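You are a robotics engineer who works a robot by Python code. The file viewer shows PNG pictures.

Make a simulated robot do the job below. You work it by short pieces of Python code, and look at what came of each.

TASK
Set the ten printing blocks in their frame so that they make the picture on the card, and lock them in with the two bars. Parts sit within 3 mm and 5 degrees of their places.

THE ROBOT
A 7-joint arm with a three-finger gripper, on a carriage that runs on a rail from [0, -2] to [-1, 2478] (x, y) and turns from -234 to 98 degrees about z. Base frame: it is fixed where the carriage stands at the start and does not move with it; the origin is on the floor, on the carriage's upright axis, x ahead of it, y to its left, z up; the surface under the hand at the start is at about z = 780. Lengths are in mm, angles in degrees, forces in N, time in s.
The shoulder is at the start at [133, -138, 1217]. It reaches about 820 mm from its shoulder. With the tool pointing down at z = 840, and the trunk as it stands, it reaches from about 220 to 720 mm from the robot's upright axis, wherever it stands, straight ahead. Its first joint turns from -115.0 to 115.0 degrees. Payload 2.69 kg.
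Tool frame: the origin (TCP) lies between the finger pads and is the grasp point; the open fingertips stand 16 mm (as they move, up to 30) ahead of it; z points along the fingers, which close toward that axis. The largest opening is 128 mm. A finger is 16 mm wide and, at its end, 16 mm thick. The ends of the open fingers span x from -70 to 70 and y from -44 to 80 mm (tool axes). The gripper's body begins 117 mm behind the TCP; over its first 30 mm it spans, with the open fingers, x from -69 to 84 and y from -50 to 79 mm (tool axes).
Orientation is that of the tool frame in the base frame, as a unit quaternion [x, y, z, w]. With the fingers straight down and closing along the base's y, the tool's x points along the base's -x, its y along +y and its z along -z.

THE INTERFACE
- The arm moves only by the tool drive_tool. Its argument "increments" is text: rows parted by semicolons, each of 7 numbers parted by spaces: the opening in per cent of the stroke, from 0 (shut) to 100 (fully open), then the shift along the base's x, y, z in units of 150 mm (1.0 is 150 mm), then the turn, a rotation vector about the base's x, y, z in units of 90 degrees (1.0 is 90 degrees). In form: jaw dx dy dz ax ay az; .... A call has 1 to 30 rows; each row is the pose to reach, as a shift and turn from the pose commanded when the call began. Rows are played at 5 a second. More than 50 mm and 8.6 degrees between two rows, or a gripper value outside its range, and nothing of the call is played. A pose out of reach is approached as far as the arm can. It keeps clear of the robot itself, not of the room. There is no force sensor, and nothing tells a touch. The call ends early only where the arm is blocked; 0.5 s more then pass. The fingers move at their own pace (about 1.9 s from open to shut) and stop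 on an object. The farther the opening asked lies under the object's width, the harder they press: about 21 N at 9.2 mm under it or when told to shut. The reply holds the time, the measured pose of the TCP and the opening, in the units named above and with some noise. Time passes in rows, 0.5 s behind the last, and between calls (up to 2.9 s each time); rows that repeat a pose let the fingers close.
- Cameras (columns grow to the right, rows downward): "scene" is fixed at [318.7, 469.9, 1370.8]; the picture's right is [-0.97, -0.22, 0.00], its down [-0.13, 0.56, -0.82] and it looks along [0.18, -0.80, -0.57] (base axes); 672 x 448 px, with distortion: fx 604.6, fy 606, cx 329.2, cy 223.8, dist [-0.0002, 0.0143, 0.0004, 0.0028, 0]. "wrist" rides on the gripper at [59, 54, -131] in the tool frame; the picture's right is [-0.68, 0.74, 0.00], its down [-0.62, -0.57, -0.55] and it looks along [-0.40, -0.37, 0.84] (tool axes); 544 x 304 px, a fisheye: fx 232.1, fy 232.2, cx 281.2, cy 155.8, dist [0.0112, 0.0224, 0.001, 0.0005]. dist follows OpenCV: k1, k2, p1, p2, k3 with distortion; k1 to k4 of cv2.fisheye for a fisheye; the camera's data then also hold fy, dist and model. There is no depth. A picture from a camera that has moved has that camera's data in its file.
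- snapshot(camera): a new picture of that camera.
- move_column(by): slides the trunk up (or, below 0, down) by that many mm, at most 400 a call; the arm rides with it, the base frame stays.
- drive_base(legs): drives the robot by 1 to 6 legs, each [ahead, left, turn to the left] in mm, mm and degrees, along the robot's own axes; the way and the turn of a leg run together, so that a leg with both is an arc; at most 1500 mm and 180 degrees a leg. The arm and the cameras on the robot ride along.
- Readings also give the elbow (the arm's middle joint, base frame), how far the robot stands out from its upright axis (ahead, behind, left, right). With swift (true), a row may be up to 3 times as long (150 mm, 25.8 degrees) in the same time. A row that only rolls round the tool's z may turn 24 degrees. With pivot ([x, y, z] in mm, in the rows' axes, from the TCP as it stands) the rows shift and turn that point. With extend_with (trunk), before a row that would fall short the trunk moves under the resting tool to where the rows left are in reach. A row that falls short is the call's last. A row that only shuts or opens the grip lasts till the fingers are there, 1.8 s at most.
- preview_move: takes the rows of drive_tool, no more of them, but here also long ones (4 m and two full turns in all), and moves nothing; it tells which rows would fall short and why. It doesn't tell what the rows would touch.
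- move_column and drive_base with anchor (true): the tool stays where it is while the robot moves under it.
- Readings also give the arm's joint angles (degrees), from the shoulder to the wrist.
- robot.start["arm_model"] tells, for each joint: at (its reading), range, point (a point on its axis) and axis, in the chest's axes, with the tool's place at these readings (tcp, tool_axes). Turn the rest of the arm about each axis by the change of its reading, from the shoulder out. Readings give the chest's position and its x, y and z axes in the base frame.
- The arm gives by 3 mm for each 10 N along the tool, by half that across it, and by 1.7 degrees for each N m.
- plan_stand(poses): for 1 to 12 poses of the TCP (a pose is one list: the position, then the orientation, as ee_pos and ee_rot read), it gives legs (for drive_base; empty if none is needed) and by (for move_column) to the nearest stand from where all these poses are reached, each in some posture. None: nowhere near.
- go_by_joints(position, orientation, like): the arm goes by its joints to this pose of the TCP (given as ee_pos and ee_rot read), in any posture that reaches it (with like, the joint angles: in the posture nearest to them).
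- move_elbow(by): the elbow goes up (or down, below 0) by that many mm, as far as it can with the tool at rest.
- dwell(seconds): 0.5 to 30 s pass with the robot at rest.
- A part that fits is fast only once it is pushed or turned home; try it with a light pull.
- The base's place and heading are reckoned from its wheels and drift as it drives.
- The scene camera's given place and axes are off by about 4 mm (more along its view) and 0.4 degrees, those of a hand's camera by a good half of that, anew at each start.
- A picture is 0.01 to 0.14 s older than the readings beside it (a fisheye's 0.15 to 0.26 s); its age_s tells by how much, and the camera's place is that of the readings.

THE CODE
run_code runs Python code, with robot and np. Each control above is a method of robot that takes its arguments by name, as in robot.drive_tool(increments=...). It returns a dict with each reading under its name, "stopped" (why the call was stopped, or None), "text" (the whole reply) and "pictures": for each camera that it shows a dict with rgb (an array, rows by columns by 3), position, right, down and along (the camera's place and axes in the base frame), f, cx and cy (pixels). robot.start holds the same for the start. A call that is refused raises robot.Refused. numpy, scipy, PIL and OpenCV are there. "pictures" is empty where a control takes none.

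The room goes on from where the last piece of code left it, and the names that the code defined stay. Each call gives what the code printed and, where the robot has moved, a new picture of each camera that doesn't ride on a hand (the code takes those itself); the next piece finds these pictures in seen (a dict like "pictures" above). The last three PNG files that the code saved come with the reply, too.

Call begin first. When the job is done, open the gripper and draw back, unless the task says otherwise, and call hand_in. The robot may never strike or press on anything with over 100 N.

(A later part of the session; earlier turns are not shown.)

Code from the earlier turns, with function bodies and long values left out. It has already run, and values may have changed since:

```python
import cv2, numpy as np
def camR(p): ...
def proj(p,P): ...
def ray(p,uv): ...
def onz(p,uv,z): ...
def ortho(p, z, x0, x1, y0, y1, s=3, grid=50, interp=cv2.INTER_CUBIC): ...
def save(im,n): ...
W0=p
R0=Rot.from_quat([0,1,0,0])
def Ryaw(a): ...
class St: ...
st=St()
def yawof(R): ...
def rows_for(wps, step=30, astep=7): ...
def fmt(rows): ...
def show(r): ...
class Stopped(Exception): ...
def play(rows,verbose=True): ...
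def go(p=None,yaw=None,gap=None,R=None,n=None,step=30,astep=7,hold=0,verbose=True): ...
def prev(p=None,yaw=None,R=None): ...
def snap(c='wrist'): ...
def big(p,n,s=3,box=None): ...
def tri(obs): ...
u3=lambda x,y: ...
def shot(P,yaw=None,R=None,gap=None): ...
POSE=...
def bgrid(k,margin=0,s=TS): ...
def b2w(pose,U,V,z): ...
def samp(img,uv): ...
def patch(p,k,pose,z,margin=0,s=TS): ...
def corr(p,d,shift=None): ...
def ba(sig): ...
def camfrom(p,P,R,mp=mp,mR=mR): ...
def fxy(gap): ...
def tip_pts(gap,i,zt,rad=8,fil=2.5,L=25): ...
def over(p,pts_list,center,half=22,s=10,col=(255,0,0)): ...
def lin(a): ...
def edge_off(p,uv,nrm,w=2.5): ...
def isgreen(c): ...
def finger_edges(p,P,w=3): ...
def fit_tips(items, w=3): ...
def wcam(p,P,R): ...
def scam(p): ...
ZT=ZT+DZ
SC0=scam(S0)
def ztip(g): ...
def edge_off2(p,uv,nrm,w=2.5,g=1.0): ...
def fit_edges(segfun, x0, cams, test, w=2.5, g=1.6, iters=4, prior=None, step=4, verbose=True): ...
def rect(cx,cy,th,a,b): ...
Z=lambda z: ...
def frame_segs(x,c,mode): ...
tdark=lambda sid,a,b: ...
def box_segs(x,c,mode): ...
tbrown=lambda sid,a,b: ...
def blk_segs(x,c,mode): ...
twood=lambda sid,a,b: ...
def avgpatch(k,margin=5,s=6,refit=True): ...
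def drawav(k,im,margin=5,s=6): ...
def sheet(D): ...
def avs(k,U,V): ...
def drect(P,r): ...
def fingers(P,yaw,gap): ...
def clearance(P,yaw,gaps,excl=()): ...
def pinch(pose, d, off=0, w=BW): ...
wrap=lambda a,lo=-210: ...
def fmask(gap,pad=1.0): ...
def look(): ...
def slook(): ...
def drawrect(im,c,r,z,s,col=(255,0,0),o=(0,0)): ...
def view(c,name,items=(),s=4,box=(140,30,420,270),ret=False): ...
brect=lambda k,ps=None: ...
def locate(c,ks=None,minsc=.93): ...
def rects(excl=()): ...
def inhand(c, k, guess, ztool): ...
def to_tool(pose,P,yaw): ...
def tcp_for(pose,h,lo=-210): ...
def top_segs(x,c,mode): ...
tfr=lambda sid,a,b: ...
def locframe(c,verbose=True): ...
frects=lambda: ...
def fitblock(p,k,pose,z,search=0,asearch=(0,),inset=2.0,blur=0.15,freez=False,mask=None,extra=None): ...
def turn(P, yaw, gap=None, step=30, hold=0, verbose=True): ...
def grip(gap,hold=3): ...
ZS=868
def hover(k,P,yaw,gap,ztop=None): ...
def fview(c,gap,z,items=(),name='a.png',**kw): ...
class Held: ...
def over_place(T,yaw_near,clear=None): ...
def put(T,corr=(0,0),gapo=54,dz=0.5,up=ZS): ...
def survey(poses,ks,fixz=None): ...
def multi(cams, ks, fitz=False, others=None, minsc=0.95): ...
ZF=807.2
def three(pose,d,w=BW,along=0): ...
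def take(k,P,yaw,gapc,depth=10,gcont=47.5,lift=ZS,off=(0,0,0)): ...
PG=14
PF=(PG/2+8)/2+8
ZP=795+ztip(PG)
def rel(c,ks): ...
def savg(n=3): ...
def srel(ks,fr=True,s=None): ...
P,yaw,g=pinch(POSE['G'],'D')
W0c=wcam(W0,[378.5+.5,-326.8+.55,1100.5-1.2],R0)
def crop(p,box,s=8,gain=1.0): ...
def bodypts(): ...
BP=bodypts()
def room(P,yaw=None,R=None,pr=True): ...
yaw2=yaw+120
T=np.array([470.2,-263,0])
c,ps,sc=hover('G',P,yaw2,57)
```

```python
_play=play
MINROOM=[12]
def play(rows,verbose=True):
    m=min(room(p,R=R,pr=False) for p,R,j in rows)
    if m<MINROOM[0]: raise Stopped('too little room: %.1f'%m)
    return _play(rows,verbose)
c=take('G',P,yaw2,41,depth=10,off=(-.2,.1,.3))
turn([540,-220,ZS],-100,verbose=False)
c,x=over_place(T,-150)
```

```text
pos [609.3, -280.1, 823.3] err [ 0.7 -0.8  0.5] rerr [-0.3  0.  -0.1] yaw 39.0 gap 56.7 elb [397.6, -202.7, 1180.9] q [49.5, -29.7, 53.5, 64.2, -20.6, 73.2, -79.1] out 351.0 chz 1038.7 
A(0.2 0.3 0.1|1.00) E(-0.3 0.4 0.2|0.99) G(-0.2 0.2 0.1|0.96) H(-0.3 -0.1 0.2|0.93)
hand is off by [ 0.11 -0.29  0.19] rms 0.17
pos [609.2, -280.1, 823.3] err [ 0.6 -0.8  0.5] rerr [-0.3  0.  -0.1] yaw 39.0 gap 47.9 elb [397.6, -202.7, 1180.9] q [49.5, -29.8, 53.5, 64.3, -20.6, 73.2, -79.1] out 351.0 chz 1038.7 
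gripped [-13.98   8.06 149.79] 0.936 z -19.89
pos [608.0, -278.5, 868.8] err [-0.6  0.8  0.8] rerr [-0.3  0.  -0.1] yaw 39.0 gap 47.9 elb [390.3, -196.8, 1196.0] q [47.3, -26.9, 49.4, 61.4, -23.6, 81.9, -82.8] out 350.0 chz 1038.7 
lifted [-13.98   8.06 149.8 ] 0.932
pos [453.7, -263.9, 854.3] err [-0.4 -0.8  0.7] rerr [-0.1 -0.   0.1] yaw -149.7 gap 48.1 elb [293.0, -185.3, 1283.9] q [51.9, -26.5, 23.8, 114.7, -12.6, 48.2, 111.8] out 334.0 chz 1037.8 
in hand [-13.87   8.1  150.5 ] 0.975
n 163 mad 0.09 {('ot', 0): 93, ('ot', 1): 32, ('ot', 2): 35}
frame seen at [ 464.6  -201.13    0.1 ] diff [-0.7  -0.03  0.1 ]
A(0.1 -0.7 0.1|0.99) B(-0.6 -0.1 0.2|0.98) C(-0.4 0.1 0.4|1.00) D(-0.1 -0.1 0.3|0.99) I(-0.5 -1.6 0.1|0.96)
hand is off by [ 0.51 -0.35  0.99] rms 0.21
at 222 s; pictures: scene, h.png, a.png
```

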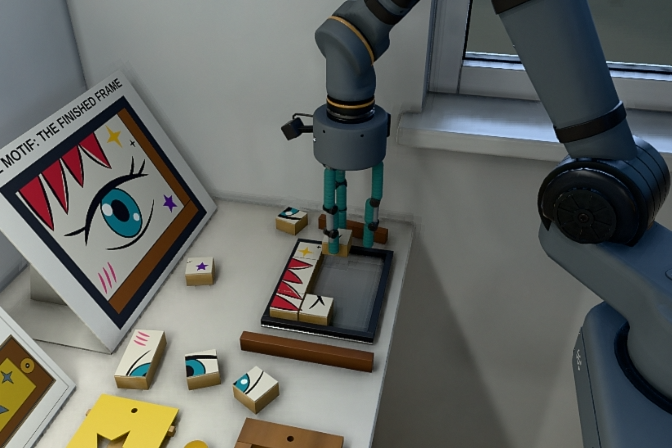

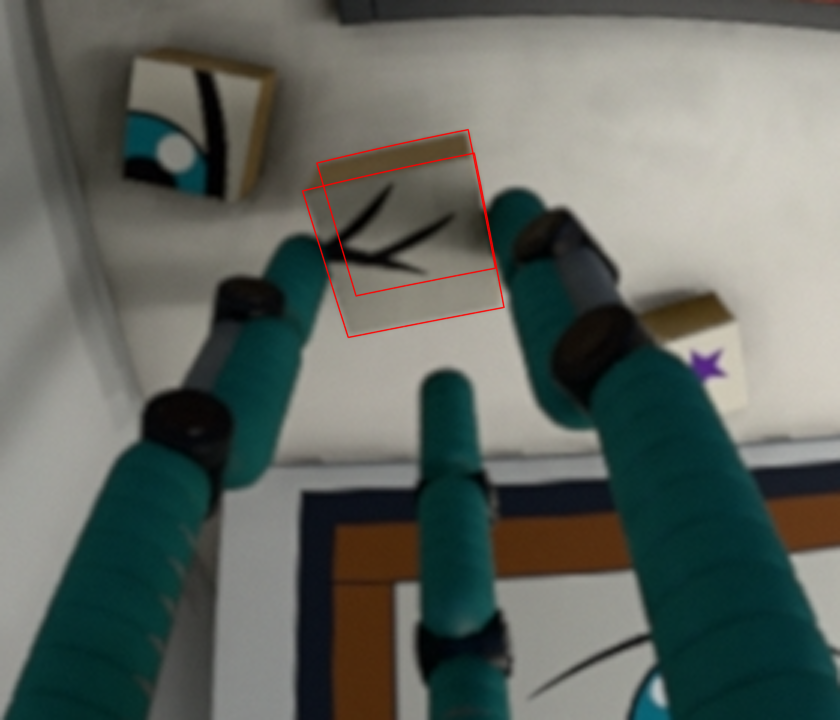

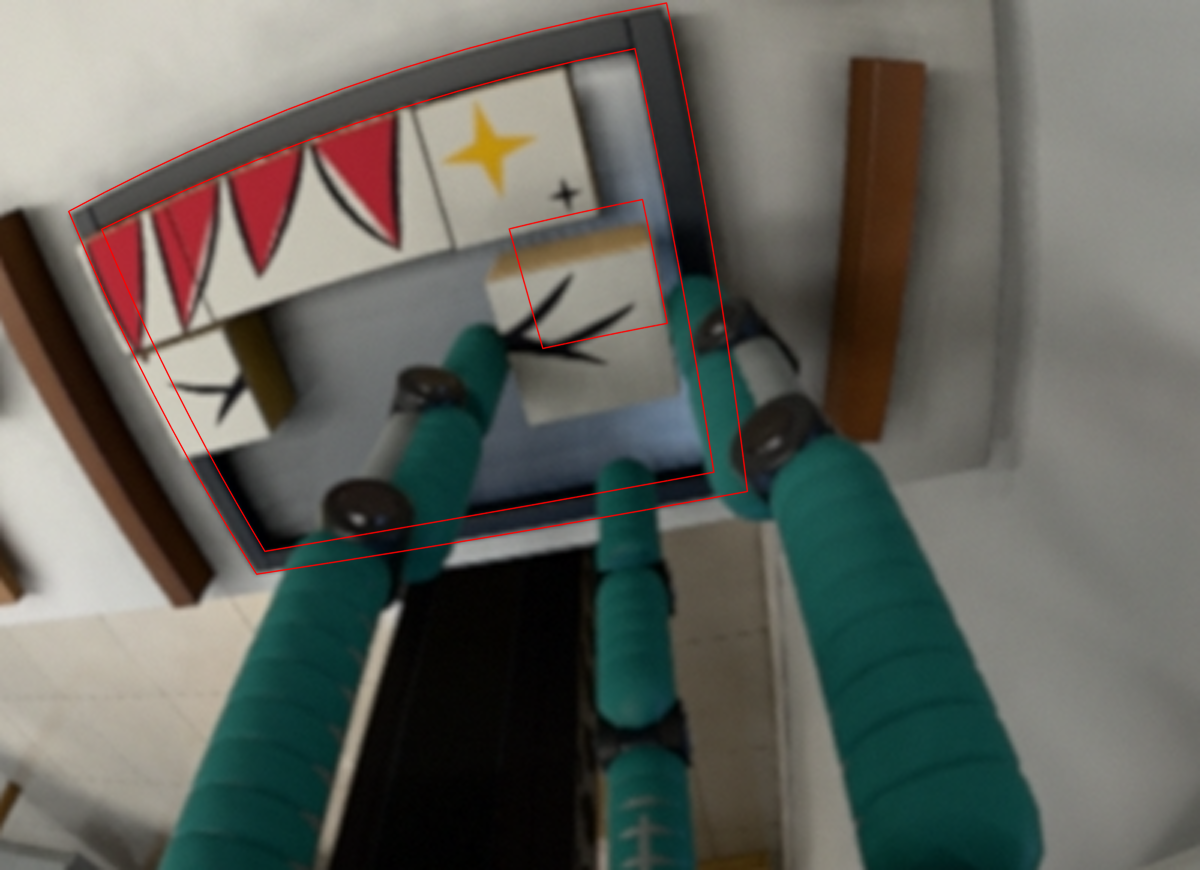

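```python
T=np.array([470.2,-264,0])
c=put(T,(-.4,.2),dz=-.3); locate(c)
P,yaw,g=pinch(POSE['E'],'U',3); print(P,yaw,g,clearance(P,yaw,(46,57),('E',))); room([*P,823],yaw)
turn([540,-230,ZS],yaw,gap=57,verbose=False)
turn([P[0],-300,ZS],yaw)
c,ps,sc=hover('E',P,yaw,57); d=locate(c); srel('ABCDG')
fview(c,57,ZT,[(brect(k),ZT) for k in 'E'],s=3)
```

```text
pos [454.8, -264.7, 827.7] err [ 1.1 -1.1  0.9] rerr [ 0.   0.  -0.2] yaw -150.7 gap 48.1 elb [305.0, -195.1, 1276.2] q [51.8, -26.2, 27.5, 116.7, -10.8, 41.6, 114.1] out 335.0 chz 1037.8 
down, change in hand [-0.01 -0.01 -0.09] 0.979
pos [454.7, -264.7, 827.9] err [ 1.  -1.1  1.1] rerr [-0.1 -0.  -0.2] yaw -150.7 gap 53.8 elb [304.1, -194.0, 1275.6] q [51.8, -26.2, 27.4, 116.7, -10.8, 41.6, 114.2] out 335.0 chz 1037.8 
let go, change [-0.39  0.34  0.04] 0.987
pos [454.1, -263.3, 867.7] err [ 0.4  0.3 -0.3] rerr [ 0.  -0.1 -0.2] yaw -150.7 gap 53.8 elb [284.4, -181.6, 1289.6] q [51.0, -25.2, 21.7, 113.8, -13.6, 51.6, 111.2] out 334.0 chz 1037.7 
stands at [ 469.92 -265.15   -0.42] 0.995
A(0.4 -1.2 0.0|0.99) B(-0.5 -0.6 0.1|0.98) C(-0.4 -0.4 0.2|1.00) D(0.1 -0.4 0.3|0.99) F(-0.1 -1.9 0.7|0.94) G(0.0 0.0 0.0|1.00) I(0.1 -2.0 0.3|0.96)
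hand is off by [0.3  0.07 1.11] rms 0.24
[ 574.23438454 -328.39739589] -18.9983226282383 48.663230149238075 (np.float64(14.4), 'SB')
room: wall 28 sill 124 card 141
pos [574.2, -302.2, 867.5] err [-0.  -2.2 -0.5] rerr [ 0.1  0.1 -0.1] yaw -19.1 gap 56.9 elb [366.8, -211.1, 1219.8] q [50.1, -26.2, 44.8, 70.8, -21.3, 76.3, -26.3] out 367.0 chz 1038.3 
pos [574.4, -329.9, 841.7] err [ 0.2 -1.5  0.7] rerr [-0.1  0.1 -0.1] yaw -19.1 gap 56.9 elb [375.7, -229.1, 1201.6] q [50.6, -23.8, 49.4, 68.2, -20.4, 73.5, -28.3] out 394.0 chz 1038.3 
seen E [ 568.48 -345.73   71.27] 0.995 diff [0.49 0.79 0.27]
E(0.5 0.8 0.3|0.99) J(0.5 0.7 -0.0|1.00)
hand is off by [-0.53 -0.72  0.07] rms 0.04
A(512.77 -132.32 0.02|0.97)  B(513.35 -192.46 0.08|0.98)  C(513.05 -252.30 -1.28|0.94)  D(471.60 -134.31 0.26|0.99)  G(470.26 -265.62 -0.34|0.98)  frame [ 465.54 -202.57    0.03]
at 235 s; pictures: scene, a.png
```

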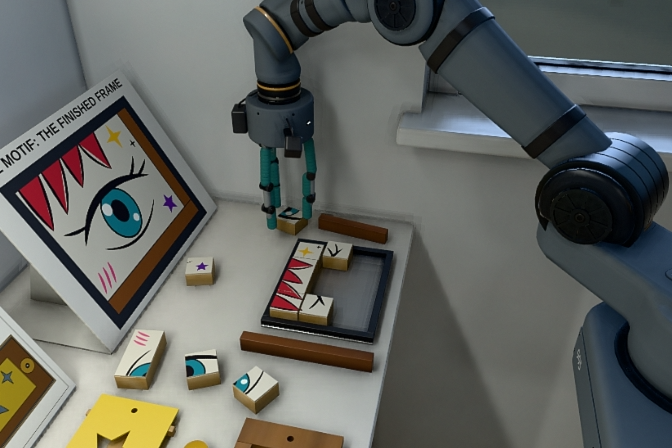

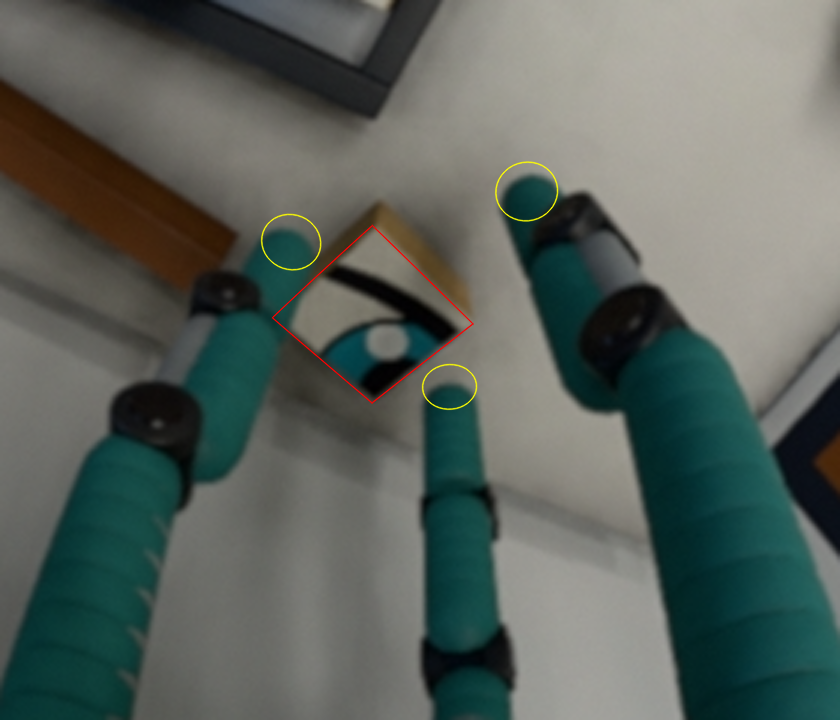

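```python
POSE['G']=np.array([470.25,-264.9,-.4]); POSE['D']=np.array([471.6,-133.8,0])
c=take('E',P,yaw,41,depth=10,off=(-.5,-.7,.1))
turn([540,-240,ZS],yaw,verbose=False)
T=np.array([425,-177.3,0])
c,x=over_place(T,-90); print(clearance(st.p,st.yaw,(46,54),('E',)))
```

```text
pos [575.4, -328.8, 821.9] err [ 0.7 -1.1 -1.1] rerr [ 0.   0.  -0.1] yaw -19.1 gap 56.9 elb [380.9, -232.5, 1191.9] q [50.8, -24.2, 51.2, 69.2, -19.3, 70.1, -26.9] out 393.0 chz 1038.3 
E(-0.5 0.2 0.5|0.99) J(-0.3 0.2 0.0|1.00)
hand is off by [ 0.46 -0.19 -0.07] rms 0.06
pos [575.3, -329.0, 822.1] err [ 0.6 -1.3 -0.9] rerr [ 0.   0.  -0.1] yaw -19.1 gap 46.8 elb [379.1, -230.6, 1188.2] q [50.8, -24.2, 51.1, 69.2, -19.3, 70.2, -26.9] out 393.0 chz 1038.3 
gripped [ -0.32 -19.5   90.09] 0.993 z -19.83
pos [575.3, -327.6, 869.2] err [0.6 0.1 1.2] rerr [ 0.   0.  -0.1] yaw -19.1 gap 46.7 elb [372.9, -225.4, 1208.2] q [49.0, -21.9, 47.1, 65.8, -22.4, 79.2, -30.5] out 393.0 chz 1038.3 
lifted [ -0.32 -19.5   90.09] 0.993
pos [443.2, -177.5, 853.1] err [-1.3  0.1 -0.4] rerr [ 0.1  0.1 -0.2] yaw -90.3 gap 46.2 elb [277.9, -148.4, 1299.3] q [53.5, -43.2, 19.1, 123.6, -11.2, 43.6, 68.6] out 249.0 chz 1038.4 
in hand [ -0.27 -19.52  90.07] 0.993
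n 218 mad 0.16 {('ot', 0): 80, ('ot', 1): 57, ('ot', 2): 35, ('ot', 3): 43}
frame seen at [ 464.98 -201.28   -0.03] diff [-0.32 -0.18 -0.03]
A(-0.2 0.1 0.1|1.00) B(-0.1 0.3 0.3|0.98) C(0.0 0.4 0.4|0.99) D(-0.1 0.1 -0.1|1.00)
hand is off by [ 0.1  -0.1   0.39] rms 0.06
(np.float64(5.8), 'B')
at 251 s; pictures: scene, h.png, a.png
```

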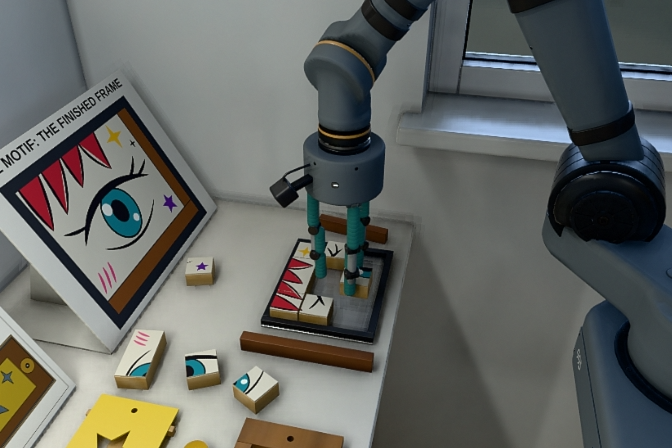

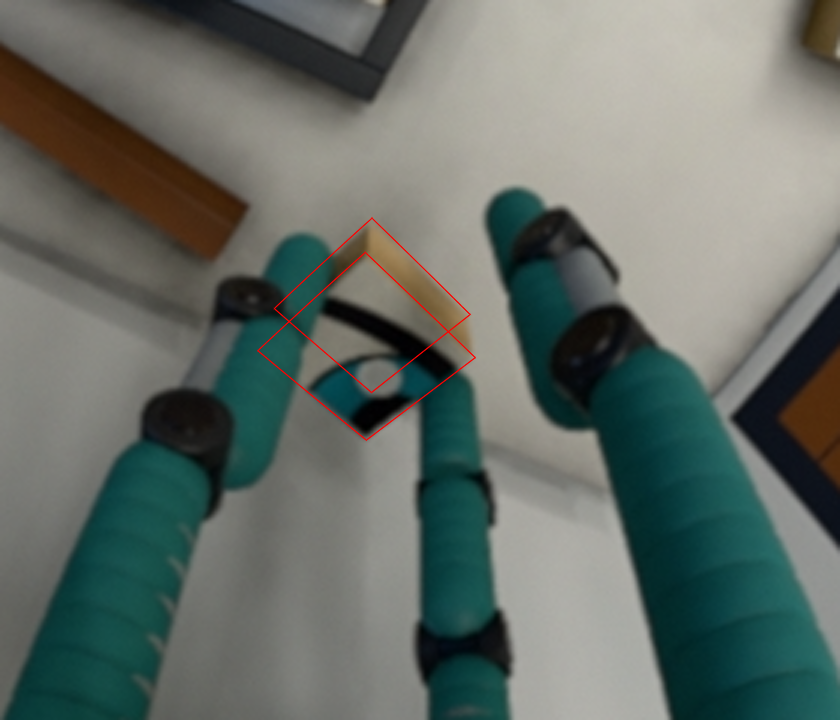

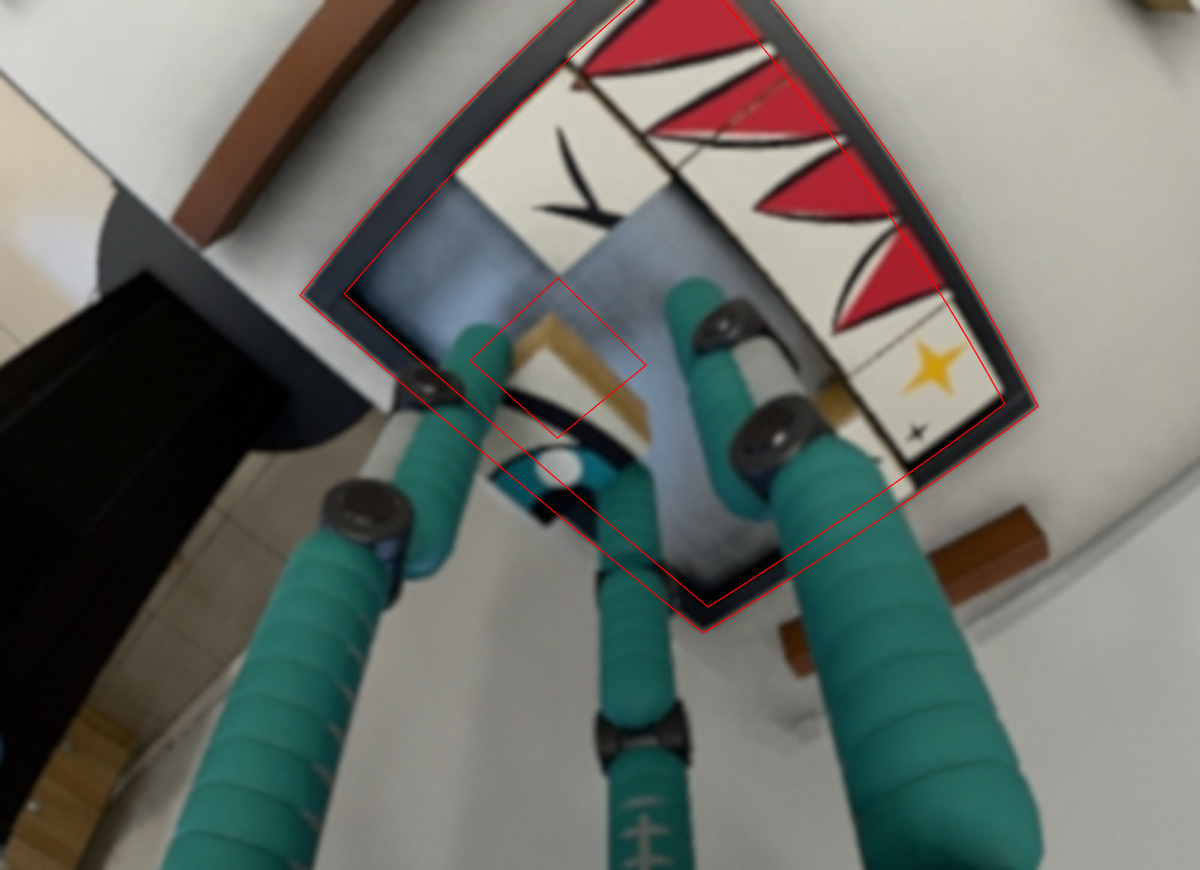

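```python
c=put(T,(0,.1),dz=0); locate(c)
PYAW={'up':[-150,-30,90],'left':[-60,60,-180],'right':[0,120,-120],'down':[30,150,-90]}
PDIR={'up':np.array([1,0.]),'left':np.array([0,1.]),'right':np.array([0,-1.]),'down':np.array([-1,0.])}
def push_ready(face,d,yaw,back=4):
    # face: middle point of the face to be pushed
    P=np.array(face,float)-PDIR[d]*(PF+back); print('finger room',clearance(P,yaw,(PG,PG),('LB','SB') if BARS_IN else ())); room([*P,ZP],yaw)
    if st.p[2]<ZF+8+30: turn([*st.p[:2],ZF+14+30],st.yaw,verbose=False,step=10)
    turn([*P,ZF+16+30],yaw,gap=PG,verbose=False,hold=3); turn([*P,ZF+5+ztip(PG)],yaw,verbose=False,step=10); turn([*P,ZP],yaw,step=5,hold=1)
def push_to(face,d,step=3):
    P=np.array(face,float)-PDIR[d]*PF; turn([*P,ZP],st.yaw,step=step,hold=1,verbose=False)
def push_end(d,up=ZF+16+30):
    turn(st.p-np.r_[PDIR[d]*2.5,0],st.yaw,step=2,verbose=False); turn([*st.p[:2],up],st.yaw,step=8,verbose=False)
BARS_IN=False
yE=-177.2
push_ready((POSE['E'][0]-20,yE),'up',-150)
push_to((429-20,yE),'up'); POSE['E'][0]=429
c=look(); rel(c,'DEG')
push_to((445-20,yE),'up'); POSE['E'][0]=445
c=look(); rel(c,'DEG'); view(c,'a.png',frects()+[(brect(k),ZF) for k in 'DEG'],box=(80,0,480,290),s=3)
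```

```text
pos [444.6, -177.1, 828.4] err [0.1 0.4 1.4] rerr [ 0.1  0.2 -0.3] yaw -90.3 gap 46.2 elb [295.6, -150.4, 1289.2] q [53.6, -43.4, 23.2, 125.4, -9.3, 36.7, 70.7] out 248.0 chz 1038.4 
down, change in hand [-0.01 -0.01  0.02] 0.993
pos [444.7, -177.1, 828.6] err [0.2 0.4 1.6] rerr [ 0.1  0.1 -0.3] yaw -90.3 gap 53.2 elb [295.6, -150.4, 1289.2] q [53.6, -43.4, 23.2, 125.4, -9.3, 36.7, 70.6] out 248.0 chz 1038.4 
let go, change [-0.35  0.16  0.29] 0.994
pos [444.7, -176.6, 868.9] err [0.2 0.9 0.9] rerr [ 0.2 -0.  -0.4] yaw -90.5 gap 53.2 elb [272.6, -144.5, 1302.1] q [52.7, -42.1, 16.8, 122.6, -12.3, 47.4, 67.3] out 248.0 chz 1038.4 
stands at [ 424.94 -176.62   -0.49] 0.998
A(-0.8 -0.5 -0.0|1.00) B(-1.0 -0.3 0.1|0.98) C(-0.9 -0.1 0.2|0.99) D(-0.7 -0.3 -0.2|1.00) E(0.0 0.0 0.0|1.00)
hand is off by [0.76 0.54 0.84] rms 0.18
finger room (np.float64(3.9), 'E')
room: wall 178 sill 119 card 278
pos [384.4, -178.5, 823.0] err [-1.  -1.3  0.3] rerr [ 0.3 -0.1  0. ] yaw -150.0 gap 13.6 elb [264.6, -152.6, 1301.0] q [52.7, -39.4, 15.9, 141.1, -6.2, 26.6, 129.5] out 249.0 chz 1037.5 
D(470.89 -133.86 0.07|0.99)  E(429.13 -176.51 0.35|0.98)  G(469.98 -264.72 -0.28|0.99)
D(471.11 -133.97 -0.07|0.99)  E(445.15 -176.68 0.24|0.98)  G(469.93 -264.70 -0.32|0.99)
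at 265 s; pictures: scene, a.png
```

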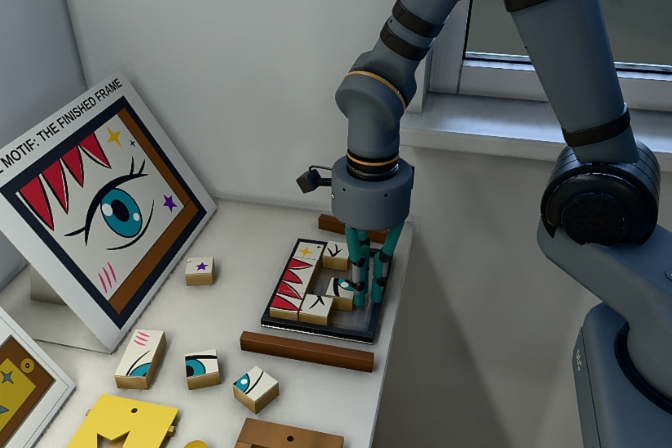

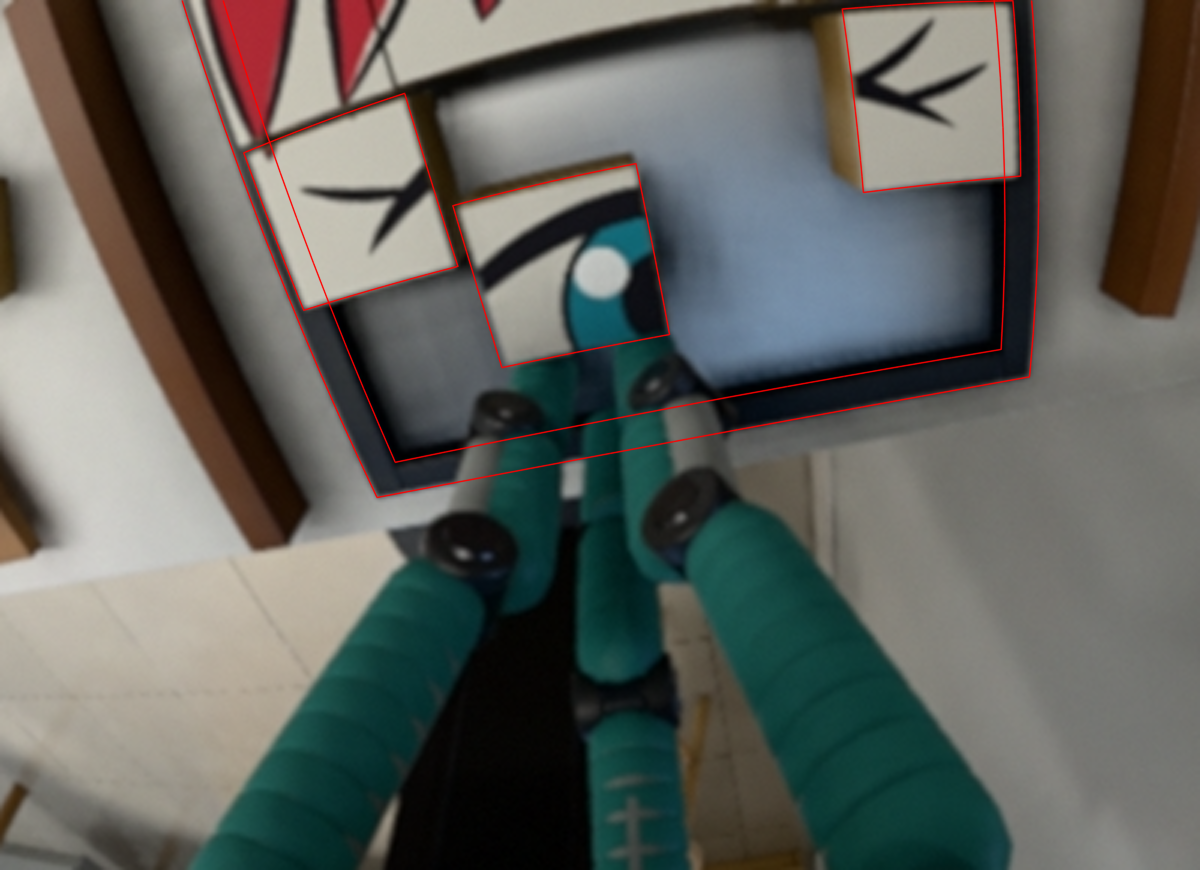

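```python
push_to((471.5-20,yE),'up'); POSE['E']=np.array([471.5,-176.7,0])
c=look(); rel(c,'BDEG'); push_end('up')
P,yaw,g=pinch(POSE['F'],'D'); print(P,yaw,g,clearance(P,yaw,(46,57),('F',)))
turn([480,-130,ZS],-60,gap=57,verbose=False)
c,ps,sc=hover('F',P,yaw,57); d=locate(c); srel('ABCDEG')
fview(c,57,ZT,[(brect(k),ZT) for k in 'F'],s=3)
```

```text
B(512.65 -191.66 0.28|0.96)  D(471.12 -133.74 0.06|1.00)  E(471.63 -176.93 0.25|0.98)  G(469.97 -264.71 -0.32|1.00)
[579.51028725  10.96451436] 27.20078900073416 48.663230149238075 (np.float64(21.1), 'yellow')
pos [579.7, 9.3, 840.3] err [ 0.2 -1.7 -0.7] rerr [-0.1  0.1 -0.5] yaw 26.7 gap 56.9 elb [384.2, -41.1, 1243.6] q [34.8, -49.0, 37.4, 92.8, -15.7, 58.2, -28.0] out 218.0 chz 1038.7 
seen F [586.96  -3.3  -62.45] 0.998 diff [0.06 0.11 0.35]
A(1.8 -0.4 0.5|0.98) B(1.7 0.0 1.0|0.98) D(1.2 -0.2 0.3|0.99) E(2.1 -0.7 0.4|0.99) F(0.1 0.1 0.3|1.00) G(2.2 0.0 0.2|0.95) I(-0.1 -0.3 0.6|0.99)
hand is off by [-1.51  0.57  0.32] rms 0.68
A(512.83 -132.33 0.04|0.97)  B(513.34 -192.46 0.09|0.98)  C(513.09 -252.32 -1.30|0.94)  D(471.60 -134.32 0.14|0.99)  E(472.12 -177.50 0.23|0.98)  G(470.27 -265.64 -0.16|0.98)  frame [ 465.5  -202.56    0.03]
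at 277 s; pictures: scene, a.png
```

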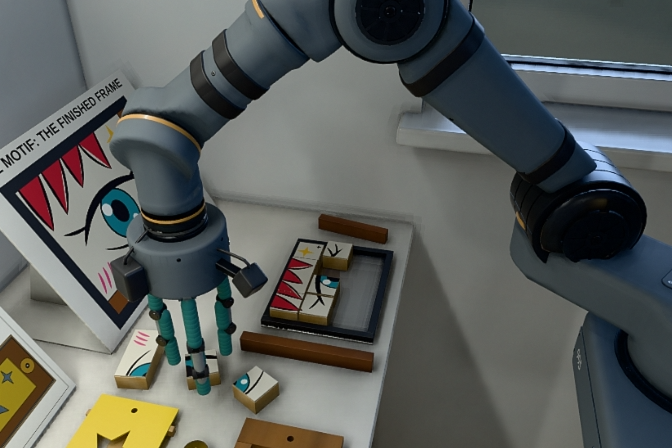

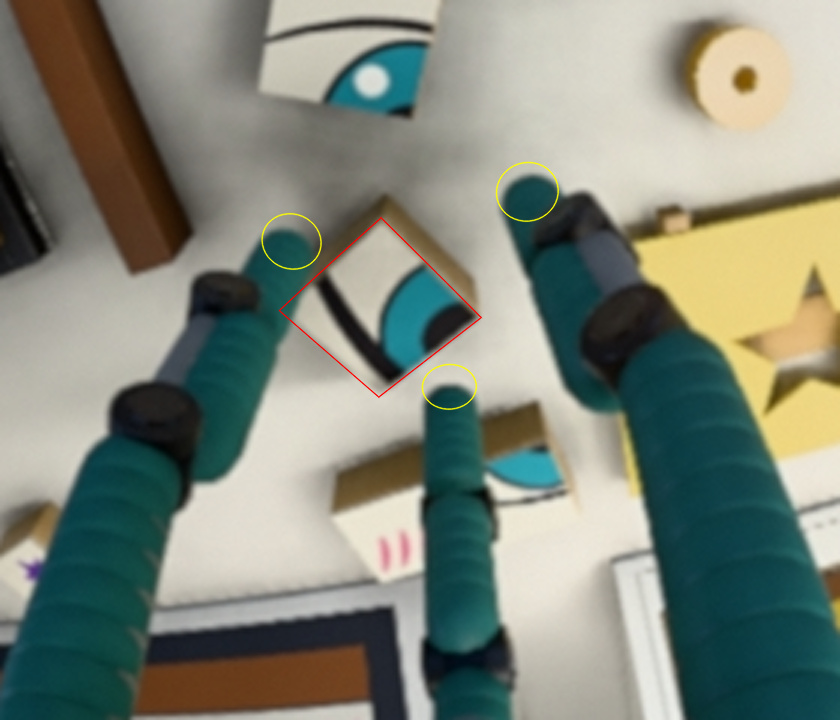

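```python
POSE['E']=np.array([472.0,-176.9,0.2])
c=take('F',P,yaw,41,depth=10,off=(0,0,0))
T=np.array([429,-220.9,0])
c,x=over_place(T,90); print(clearance(st.p,st.yaw,(46,54),('F',)))
```

```text
pos [578.6, 11.0, 823.8] err [-0.9  0.   0.7] rerr [-0.   0.1 -0. ] yaw 27.2 gap 56.9 elb [389.0, -37.6, 1237.9] q [35.1, -49.5, 39.5, 93.6, -14.7, 54.9, -27.3] out 219.0 chz 1038.7 
A(0.4 -0.0 0.2|0.98) B(-0.3 0.9 0.8|0.98) D(-0.1 0.5 -0.1|0.99) E(-0.2 0.5 -0.1|0.99) F(-0.6 -0.7 -0.3|1.00) I(-0.2 -0.5 0.1|0.98)
hand is off by [0.17 0.62 0.84] rms 0.25
pos [578.6, 10.9, 824.0] err [-0.9 -0.1  0.9] rerr [-0.   0.1 -0. ] yaw 27.2 gap 46.8 elb [389.0, -37.6, 1237.9] q [35.1, -49.5, 39.5, 93.6, -14.7, 54.9, -27.3] out 219.0 chz 1038.7 
gripped [ -0.29 -16.55 -90.23] 0.995 z -20.84
pos [580.0, 11.8, 867.7] err [ 0.5  0.8 -0.3] rerr [-0.1  0.1  0.1] yaw 27.3 gap 46.8 elb [375.7, -38.9, 1255.3] q [33.3, -47.3, 34.2, 91.4, -17.4, 63.8, -30.5] out 218.0 chz 1038.7 
lifted [ -0.27 -16.56 -90.17] 0.995
pos [412.7, -222.0, 855.7] err [ 0.3 -1.3  1.2] rerr [ 0.1  0.2 -0.2] yaw 90.0 gap 46.8 elb [242.6, -179.2, 1296.2] q [69.6, -55.3, 20.5, 120.3, -11.9, 46.0, -116.3] out 306.0 chz 1036.4 
in hand [ -0.38 -16.53 -90.29] 0.992
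n 71 mad 0.14 {('ot', 0): 15, ('ot', 1): 3, ('ot', 3): 26, ('it', 2): 24}
frame seen at [ 465.17 -201.5     0.09] diff [-0.13 -0.4   0.09]
A(-0.8 -0.6 -0.2|0.94) G(-0.3 0.2 0.7|0.99)
hand is off by [-0.32 -0.33  1.13] rms 0.06
(np.float64(12.3), 'G')
at 291 s; pictures: scene, h.png, a.png
```

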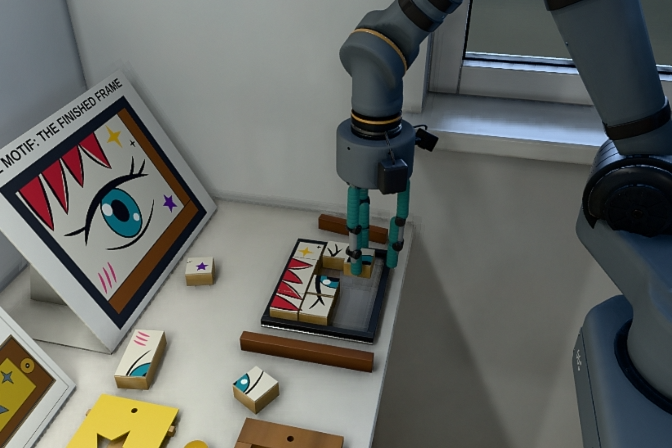

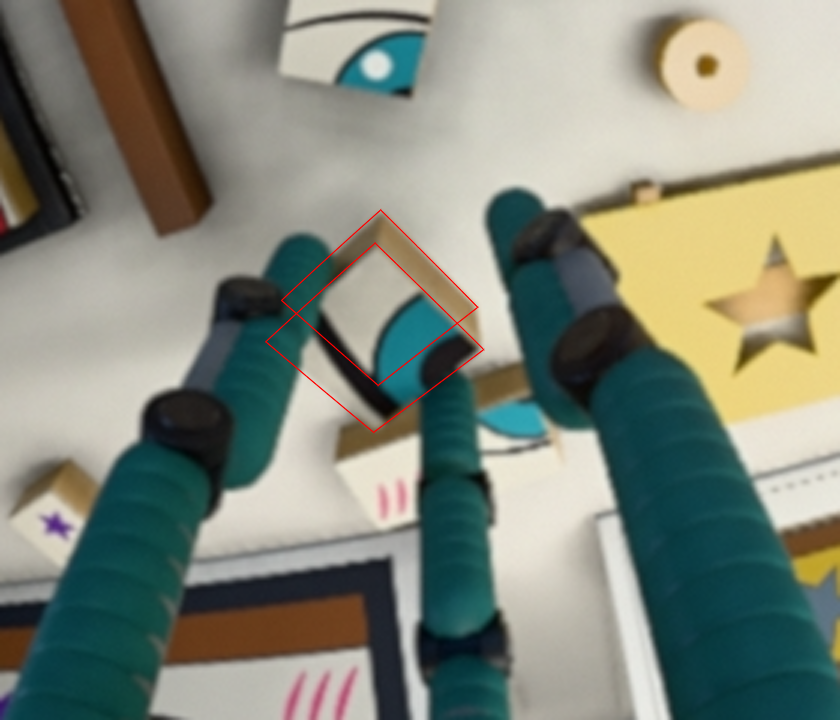

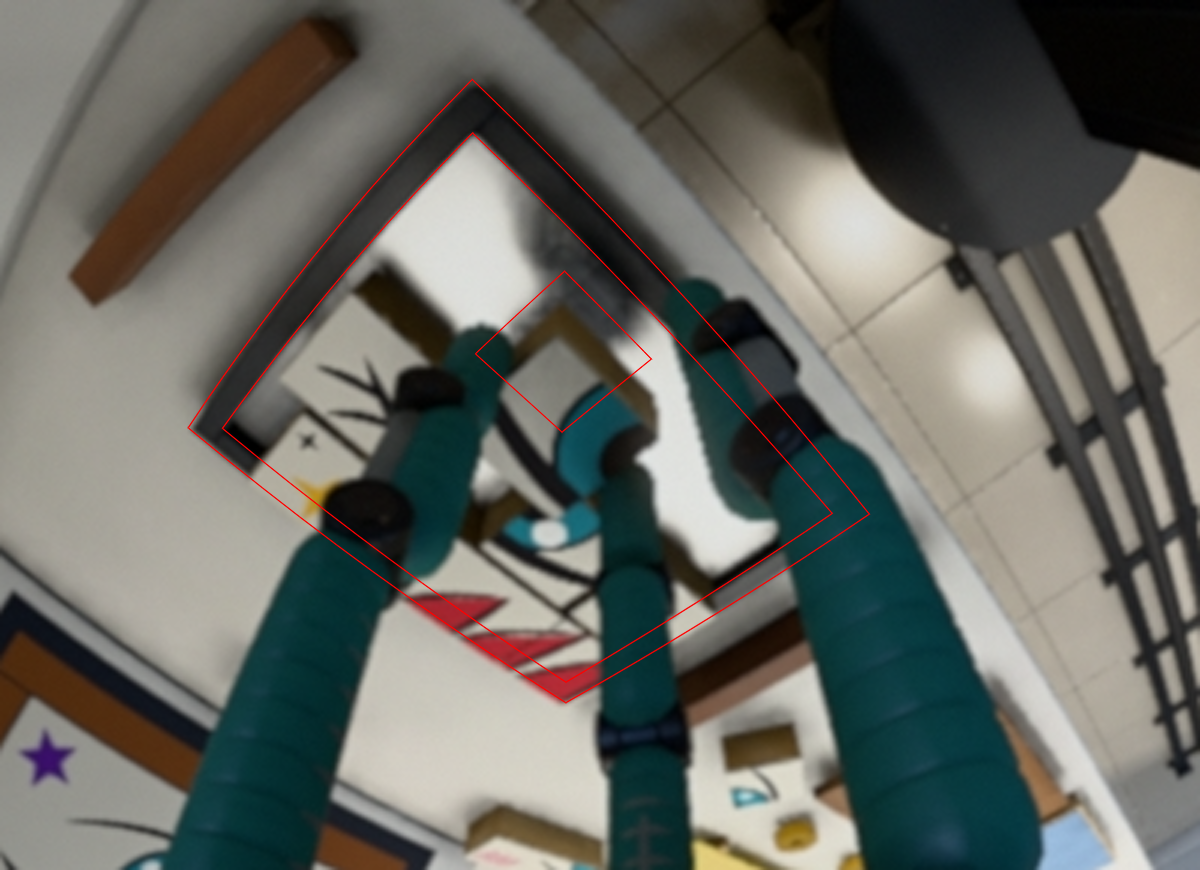

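```python
c=put(T,(.1,0),dz=-.3); locate(c)
yF=-220.8
turn([420,-190,ZS],-30,gap=PG,verbose=False)
push_ready((POSE['F'][0]-20,yF),'up',-150)
push_to((440-20,yF),'up'); POSE['F'][0]=440
c=look(); o=rel(c,'EFG')
assert abs(o['F'][0][1]-yF)<2 and abs(o['F'][0][2])<2
push_to((472-20,yF),'up'); POSE['F'][0]=472
c=look(); rel(c,'BEFG'); view(c,'a.png',frects()+[(brect(k),ZF) for k in 'DEFG'],box=(80,0,480,290),s=3)
push_end('up')
```

```text
pos [412.2, -221.8, 828.3] err [-0.4 -1.2  0.6] rerr [-0.   0.2 -0.3] yaw 90.0 gap 46.8 elb [261.8, -182.7, 1283.6] q [70.0, -55.9, 24.6, 122.0, -10.0, 39.1, -114.1] out 306.0 chz 1036.4 
down, change in hand [-0.    0.   -0.02] 0.992
pos [412.2, -221.9, 828.3] err [-0.4 -1.3  0.6] rerr [ 0.1  0.2 -0.3] yaw 90.0 gap 53.6 elb [260.5, -184.0, 1283.4] q [70.0, -55.9, 24.6, 122.0, -10.0, 39.1, -114.2] out 306.0 chz 1036.4 
let go, change [-0.1  -0.02  0.06] 0.989
pos [411.9, -220.8, 869.8] err [-0.7 -0.2  1.8] rerr [-0.   0.2 -0.3] yaw 90.0 gap 53.6 elb [235.0, -176.3, 1295.6] q [68.8, -54.3, 18.3, 119.5, -12.9, 49.4, -117.4] out 306.0 chz 1036.4 
stands at [ 428.52 -221.73   -0.14] 0.989
A(-1.0 -1.2 -0.0|0.94) E(-0.7 -0.8 -0.0|0.99) F(0.0 0.0 0.0|0.99)
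hand is off by [-0.81 -0.61  2.37] rms 0.11
finger room (np.float64(4.0), 'F')
room: wall 135 sill 76 card 275
pos [389.5, -220.1, 824.3] err [0.5 0.7 1.6] rerr [ 0.3 -0.2 -0.2] yaw -150.2 gap 13.5 elb [270.7, -170.7, 1300.5] q [50.3, -26.0, 17.5, 137.6, -6.6, 28.8, 118.0] out 292.0 chz 1036.7 
E(471.77 -177.36 0.21|0.99)  F(440.01 -221.65 -0.30|0.99)  G(469.96 -265.11 -0.47|0.99)
B(512.85 -191.43 0.06|0.96)  E(471.71 -176.59 0.21|0.99)  F(471.94 -221.08 -0.27|0.99)  G(469.85 -264.47 -0.47|0.99)
at 315 s; pictures: scene, a.png
```

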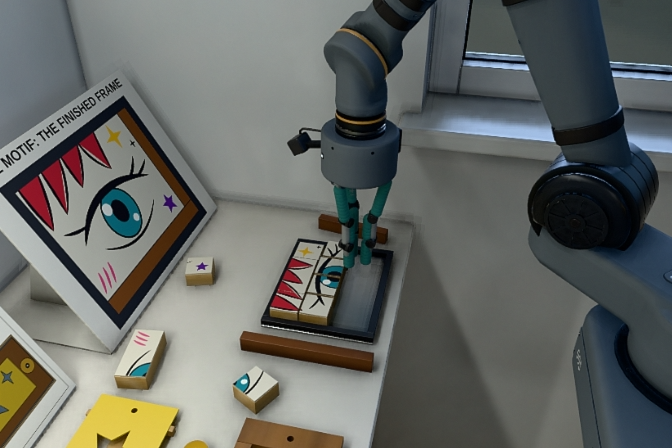

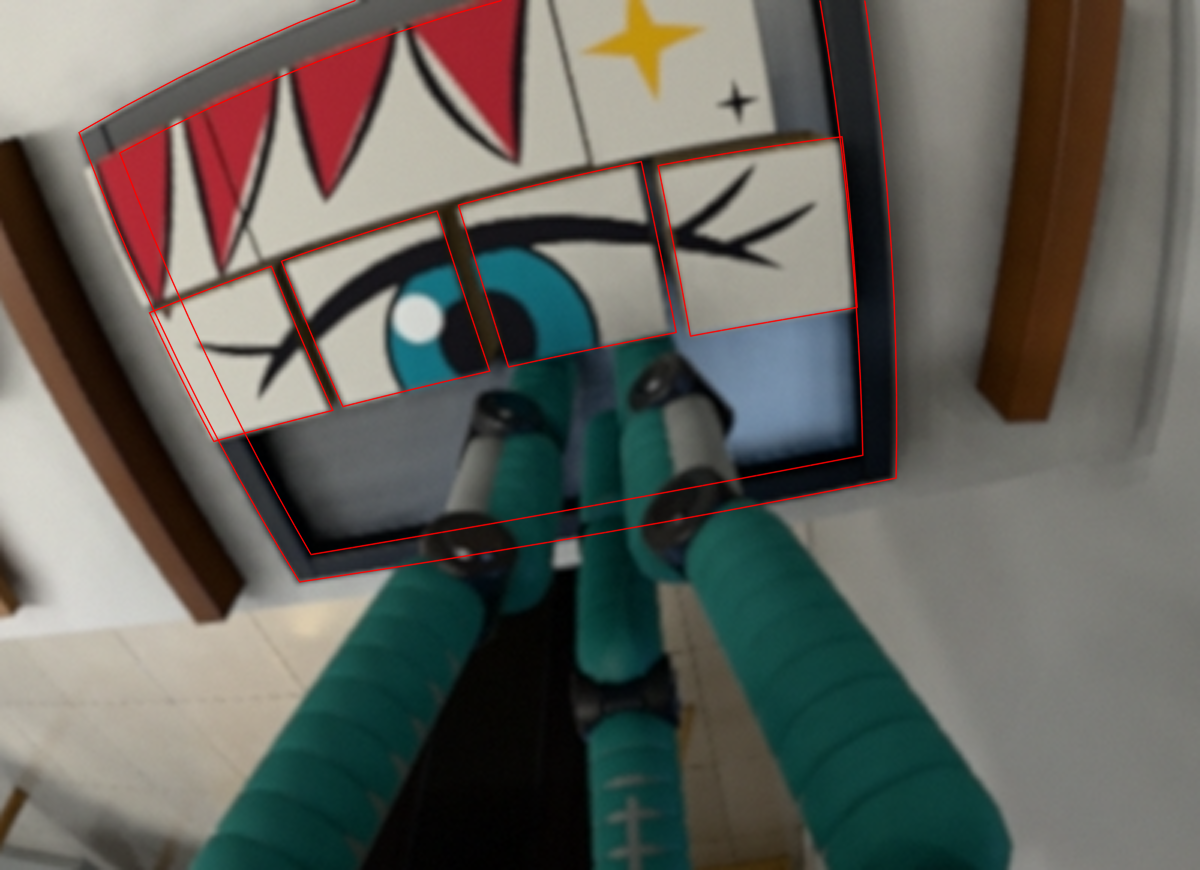

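```python
POSE['F']=np.array([472.3,-221.3,-.3])
turn([470,-240,st.p[2]],-60,verbose=False)
push_ready((470.3,POSE['G'][1]-20),'left',-60)
for yg,yf,ye,yd in [(-255,-215,-175,-134),(-252.3,-212.5,-172.5,-132.5),(-251.3,-212,-172,-132)]:
    push_to((470.3,yg-20),'left',step=2); POSE['G'][1]=yg;POSE['F'][1]=yf;POSE['E'][1]=ye;POSE['D'][1]=yd; print(yg,end=' '); srel('DEFG')
```

```text
finger room (np.float64(3.9), 'G')
room: wall 33 sill 31 card 246
pos [470.6, -306.4, 823.0] err [ 0.3 -2.   0.3] rerr [ 0.   0.3 -0.2] yaw -60.2 gap 13.5 elb [312.2, -220.8, 1257.2] q [57.7, -29.9, 34.1, 104.5, -12.8, 48.3, 19.8] out 374.0 chz 1036.7 
-255 D(471.60 -134.32 0.25|0.99)  E(472.17 -176.89 0.21|0.98)  F(472.49 -217.34 -0.25|0.98)  G(470.40 -257.02 -0.12|0.98)  frame [ 465.37 -202.71    0.09]
-252.3 D(471.60 -134.28 0.31|0.99)  E(472.23 -173.67 0.12|0.98)  F(472.64 -214.04 -0.35|0.98)  G(470.73 -253.73 -0.17|0.98)  frame [ 465.37 -202.7     0.08]
-251.3 D(471.59 -133.73 0.35|0.99)  E(472.26 -172.99 0.21|0.98)  F(472.66 -213.27 -0.32|0.98)  G(470.73 -252.96 -0.24|0.98)  frame [ 465.38 -202.68    0.09]
at 324 s; pictures: scene
```

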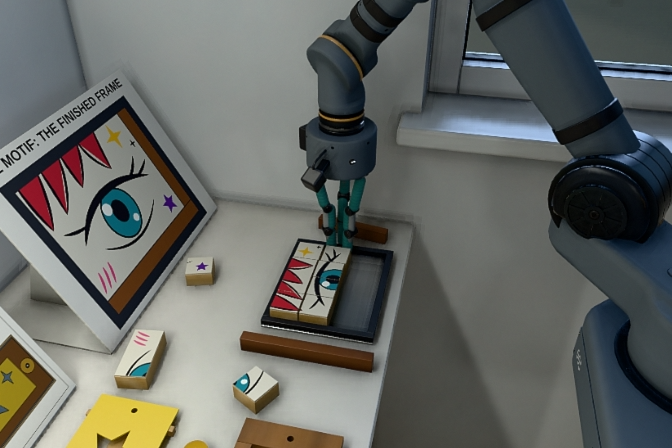

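```python
for yg in [-250.5,-249.8]:
    push_to((470.3,yg-20),'left',step=2); print(yg,end=' '); srel('DEFG')
```

```text
-250.5 D(471.53 -132.88 0.13|0.99)  E(472.21 -172.14 0.41|0.98)  F(472.70 -212.30 -0.25|0.98)  G(470.69 -252.20 -0.37|0.98)  frame [ 465.38 -202.66    0.09]
-249.8 D(471.53 -132.84 0.27|0.99)  E(472.21 -172.05 0.36|0.98)  F(472.64 -212.27 -0.42|0.98)  G(470.59 -252.08 -0.30|0.98)  frame [ 465.37 -202.66    0.08]
at 325 s; pictures: scene
```

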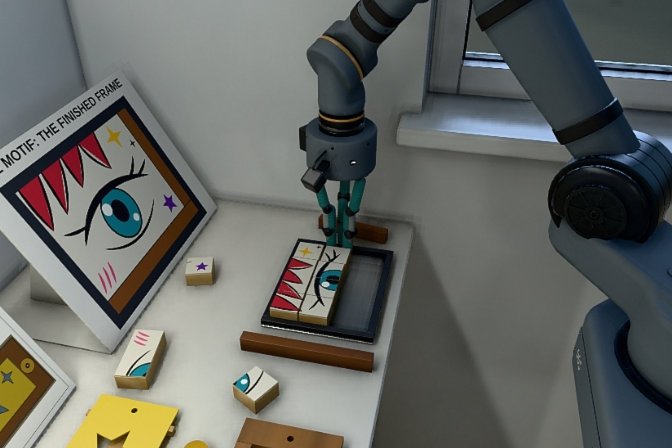

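```python
push_end('left')
POSE['D']=np.array([471.55,-132.3,0]);POSE['E']=np.array([472.2,-171.6,0]);POSE['F']=np.array([472.6,-211.7,0]);POSE['G']=np.array([470.6,-251.5,0])
def setpg(g):
    global PG,PF,ZP
    PG=g; PF=(PG/2+8)/2+8; ZP=795.5+ztip(PG)
setpg(30)
turn([450,-230,st.p[2]],-60,verbose=False)
push_ready((450.6,-231.6),'up',-150)
for xg in [472.6,473.6,474.3,475.0]:
    push_to((xg-20,-231.6),'up',step=2); POSE['G'][0]=POSE['F'][0]=xg-.5; print(xg); c=look(); rel(c,'BCEFG'); srel('ABC')
```

```text
finger room (np.float64(4.0), 'G')
room: wall 124 sill 65 card 243
pos [426.5, -232.0, 825.8] err [-0.6 -0.4  0.9] rerr [0. 0. 0.] yaw -150.0 gap 29.7 elb [297.1, -169.8, 1290.4] q [46.8, -22.3, 21.8, 128.5, -8.8, 34.4, 116.6] out 303.0 chz 1036.6 
472.6
B(512.26 -191.91 0.12|0.96)  C(512.88 -251.77 -0.14|0.93)  E(471.43 -171.78 0.23|0.99)  F(472.59 -212.06 -0.09|0.99)  G(472.63 -251.65 0.04|0.99)
A(512.77 -132.32 0.02|0.97)  B(513.36 -192.46 0.10|0.98)  C(513.05 -252.30 -1.26|0.94)  frame [ 465.36 -202.6     0.07]
473.6
B(512.32 -192.19 0.13|0.96)  C(512.91 -251.73 0.00|0.98)  E(471.57 -172.07 0.27|0.99)  F(473.60 -212.29 -0.11|0.99)  G(473.65 -251.87 0.04|0.99)
A(512.77 -132.32 0.02|0.97)  B(513.38 -192.48 0.10|0.98)  C(513.79 -252.34 -1.18|0.94)  frame [ 465.44 -202.63    0.14]
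474.3
B(513.08 -192.21 0.20|0.96)  C(512.91 -251.70 0.00|0.92)  E(472.28 -172.09 0.24|0.99)  F(474.30 -212.29 -0.10|0.99)  G(474.34 -251.88 0.03|0.99)
A(512.77 -132.32 0.03|0.97)  B(513.38 -192.48 0.10|0.98)  C(513.79 -252.34 -1.18|0.94)  frame [ 465.44 -202.63    0.13]
475.0
B(513.43 -192.29 0.06|0.96)  C(512.94 -251.83 0.05|0.82)  E(472.61 -172.25 0.32|0.99)  F(474.84 -212.42 -0.12|0.99)  G(474.91 -251.94 0.08|0.99)
A(512.74 -132.30 -0.07|0.97)  B(513.60 -192.46 0.12|0.98)  C(514.12 -252.47 -0.92|0.93)  frame [ 465.5  -202.64    0.18]
at 337 s; pictures: scene
```

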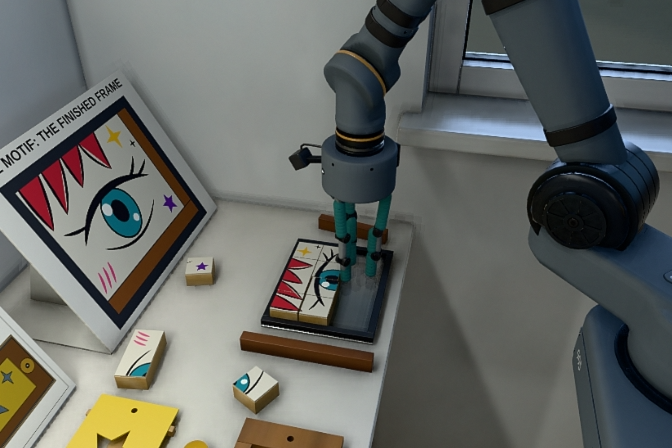

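```python
xg=476.0
push_to((xg-20,-231.6),'up',step=2); c=look(); rel(c,'BEFG'); srel('ABC')
push_end('up',up=ZP+3)
turn([451.5-4-PF,-231.6,ZP+3],-150,verbose=False); turn([451.5-4-PF,-151.8,ZP],-150,step=20)
for xg in [473.4,474.6,475.8]:
    push_to((xg-20,-151.8),'up',step=2); POSE['D'][0]=POSE['E'][0]=xg-1; print(xg); c=look(); rel(c,'ABDEFG'); srel('ABC')
```

```text
B(514.50 -192.37 -0.07|0.96)  E(473.69 -172.14 0.13|0.99)  F(475.81 -212.43 -0.20|0.99)  G(475.81 -251.98 -0.01|0.99)
A(512.75 -132.31 -0.06|0.97)  B(513.59 -192.51 0.16|0.98)  C(514.15 -252.53 -0.69|0.93)  frame [ 465.49 -202.65    0.18]
pos [427.6, -151.8, 826.0] err [-0.4  0.   1.1] rerr [-0.2 -0.1  0. ] yaw -150.0 gap 29.5 elb [296.1, -126.9, 1302.4] q [40.9, -29.7, 17.8, 136.9, -7.8, 29.2, 131.7] out 222.0 chz 1038.2 
473.4
A(512.60 -132.22 0.06|0.99)  B(513.31 -192.03 0.05|0.96)  D(473.25 -132.85 0.45|0.99)  E(473.65 -172.06 0.20|0.98)  F(474.48 -212.37 -0.13|0.99)  G(474.53 -252.04 0.19|1.00)
A(512.79 -132.32 -0.02|0.97)  B(513.59 -192.49 0.10|0.98)  C(514.27 -252.47 -0.33|0.90)  frame [ 465.63 -202.7     0.22]
474.6
A(513.34 -132.52 0.11|0.99)  B(513.30 -192.20 0.11|0.95)  D(474.32 -133.06 0.33|0.99)  E(474.72 -172.22 0.19|0.98)  F(474.58 -212.55 -0.16|0.99)  G(474.66 -252.14 0.27|1.00)
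A(513.43 -132.31 -0.08|0.98)  B(513.59 -192.49 0.09|0.98)  C(514.26 -252.52 -0.18|0.88)  frame [ 465.65 -202.63    0.2 ]
475.8
A(514.21 -132.51 0.08|0.99)  B(513.34 -191.96 -0.02|0.92)  D(475.39 -133.12 0.28|0.99)  E(475.76 -172.29 0.25|0.98)  F(475.53 -212.60 -0.19|0.99)  G(475.54 -252.28 0.16|1.00)
A(513.48 -132.35 0.00|0.98)  B(513.60 -192.50 0.10|0.98)  C(514.21 -252.58 -0.40|0.88)  frame [ 465.66 -202.66    0.2 ]
at 344 s; pictures: scene
```

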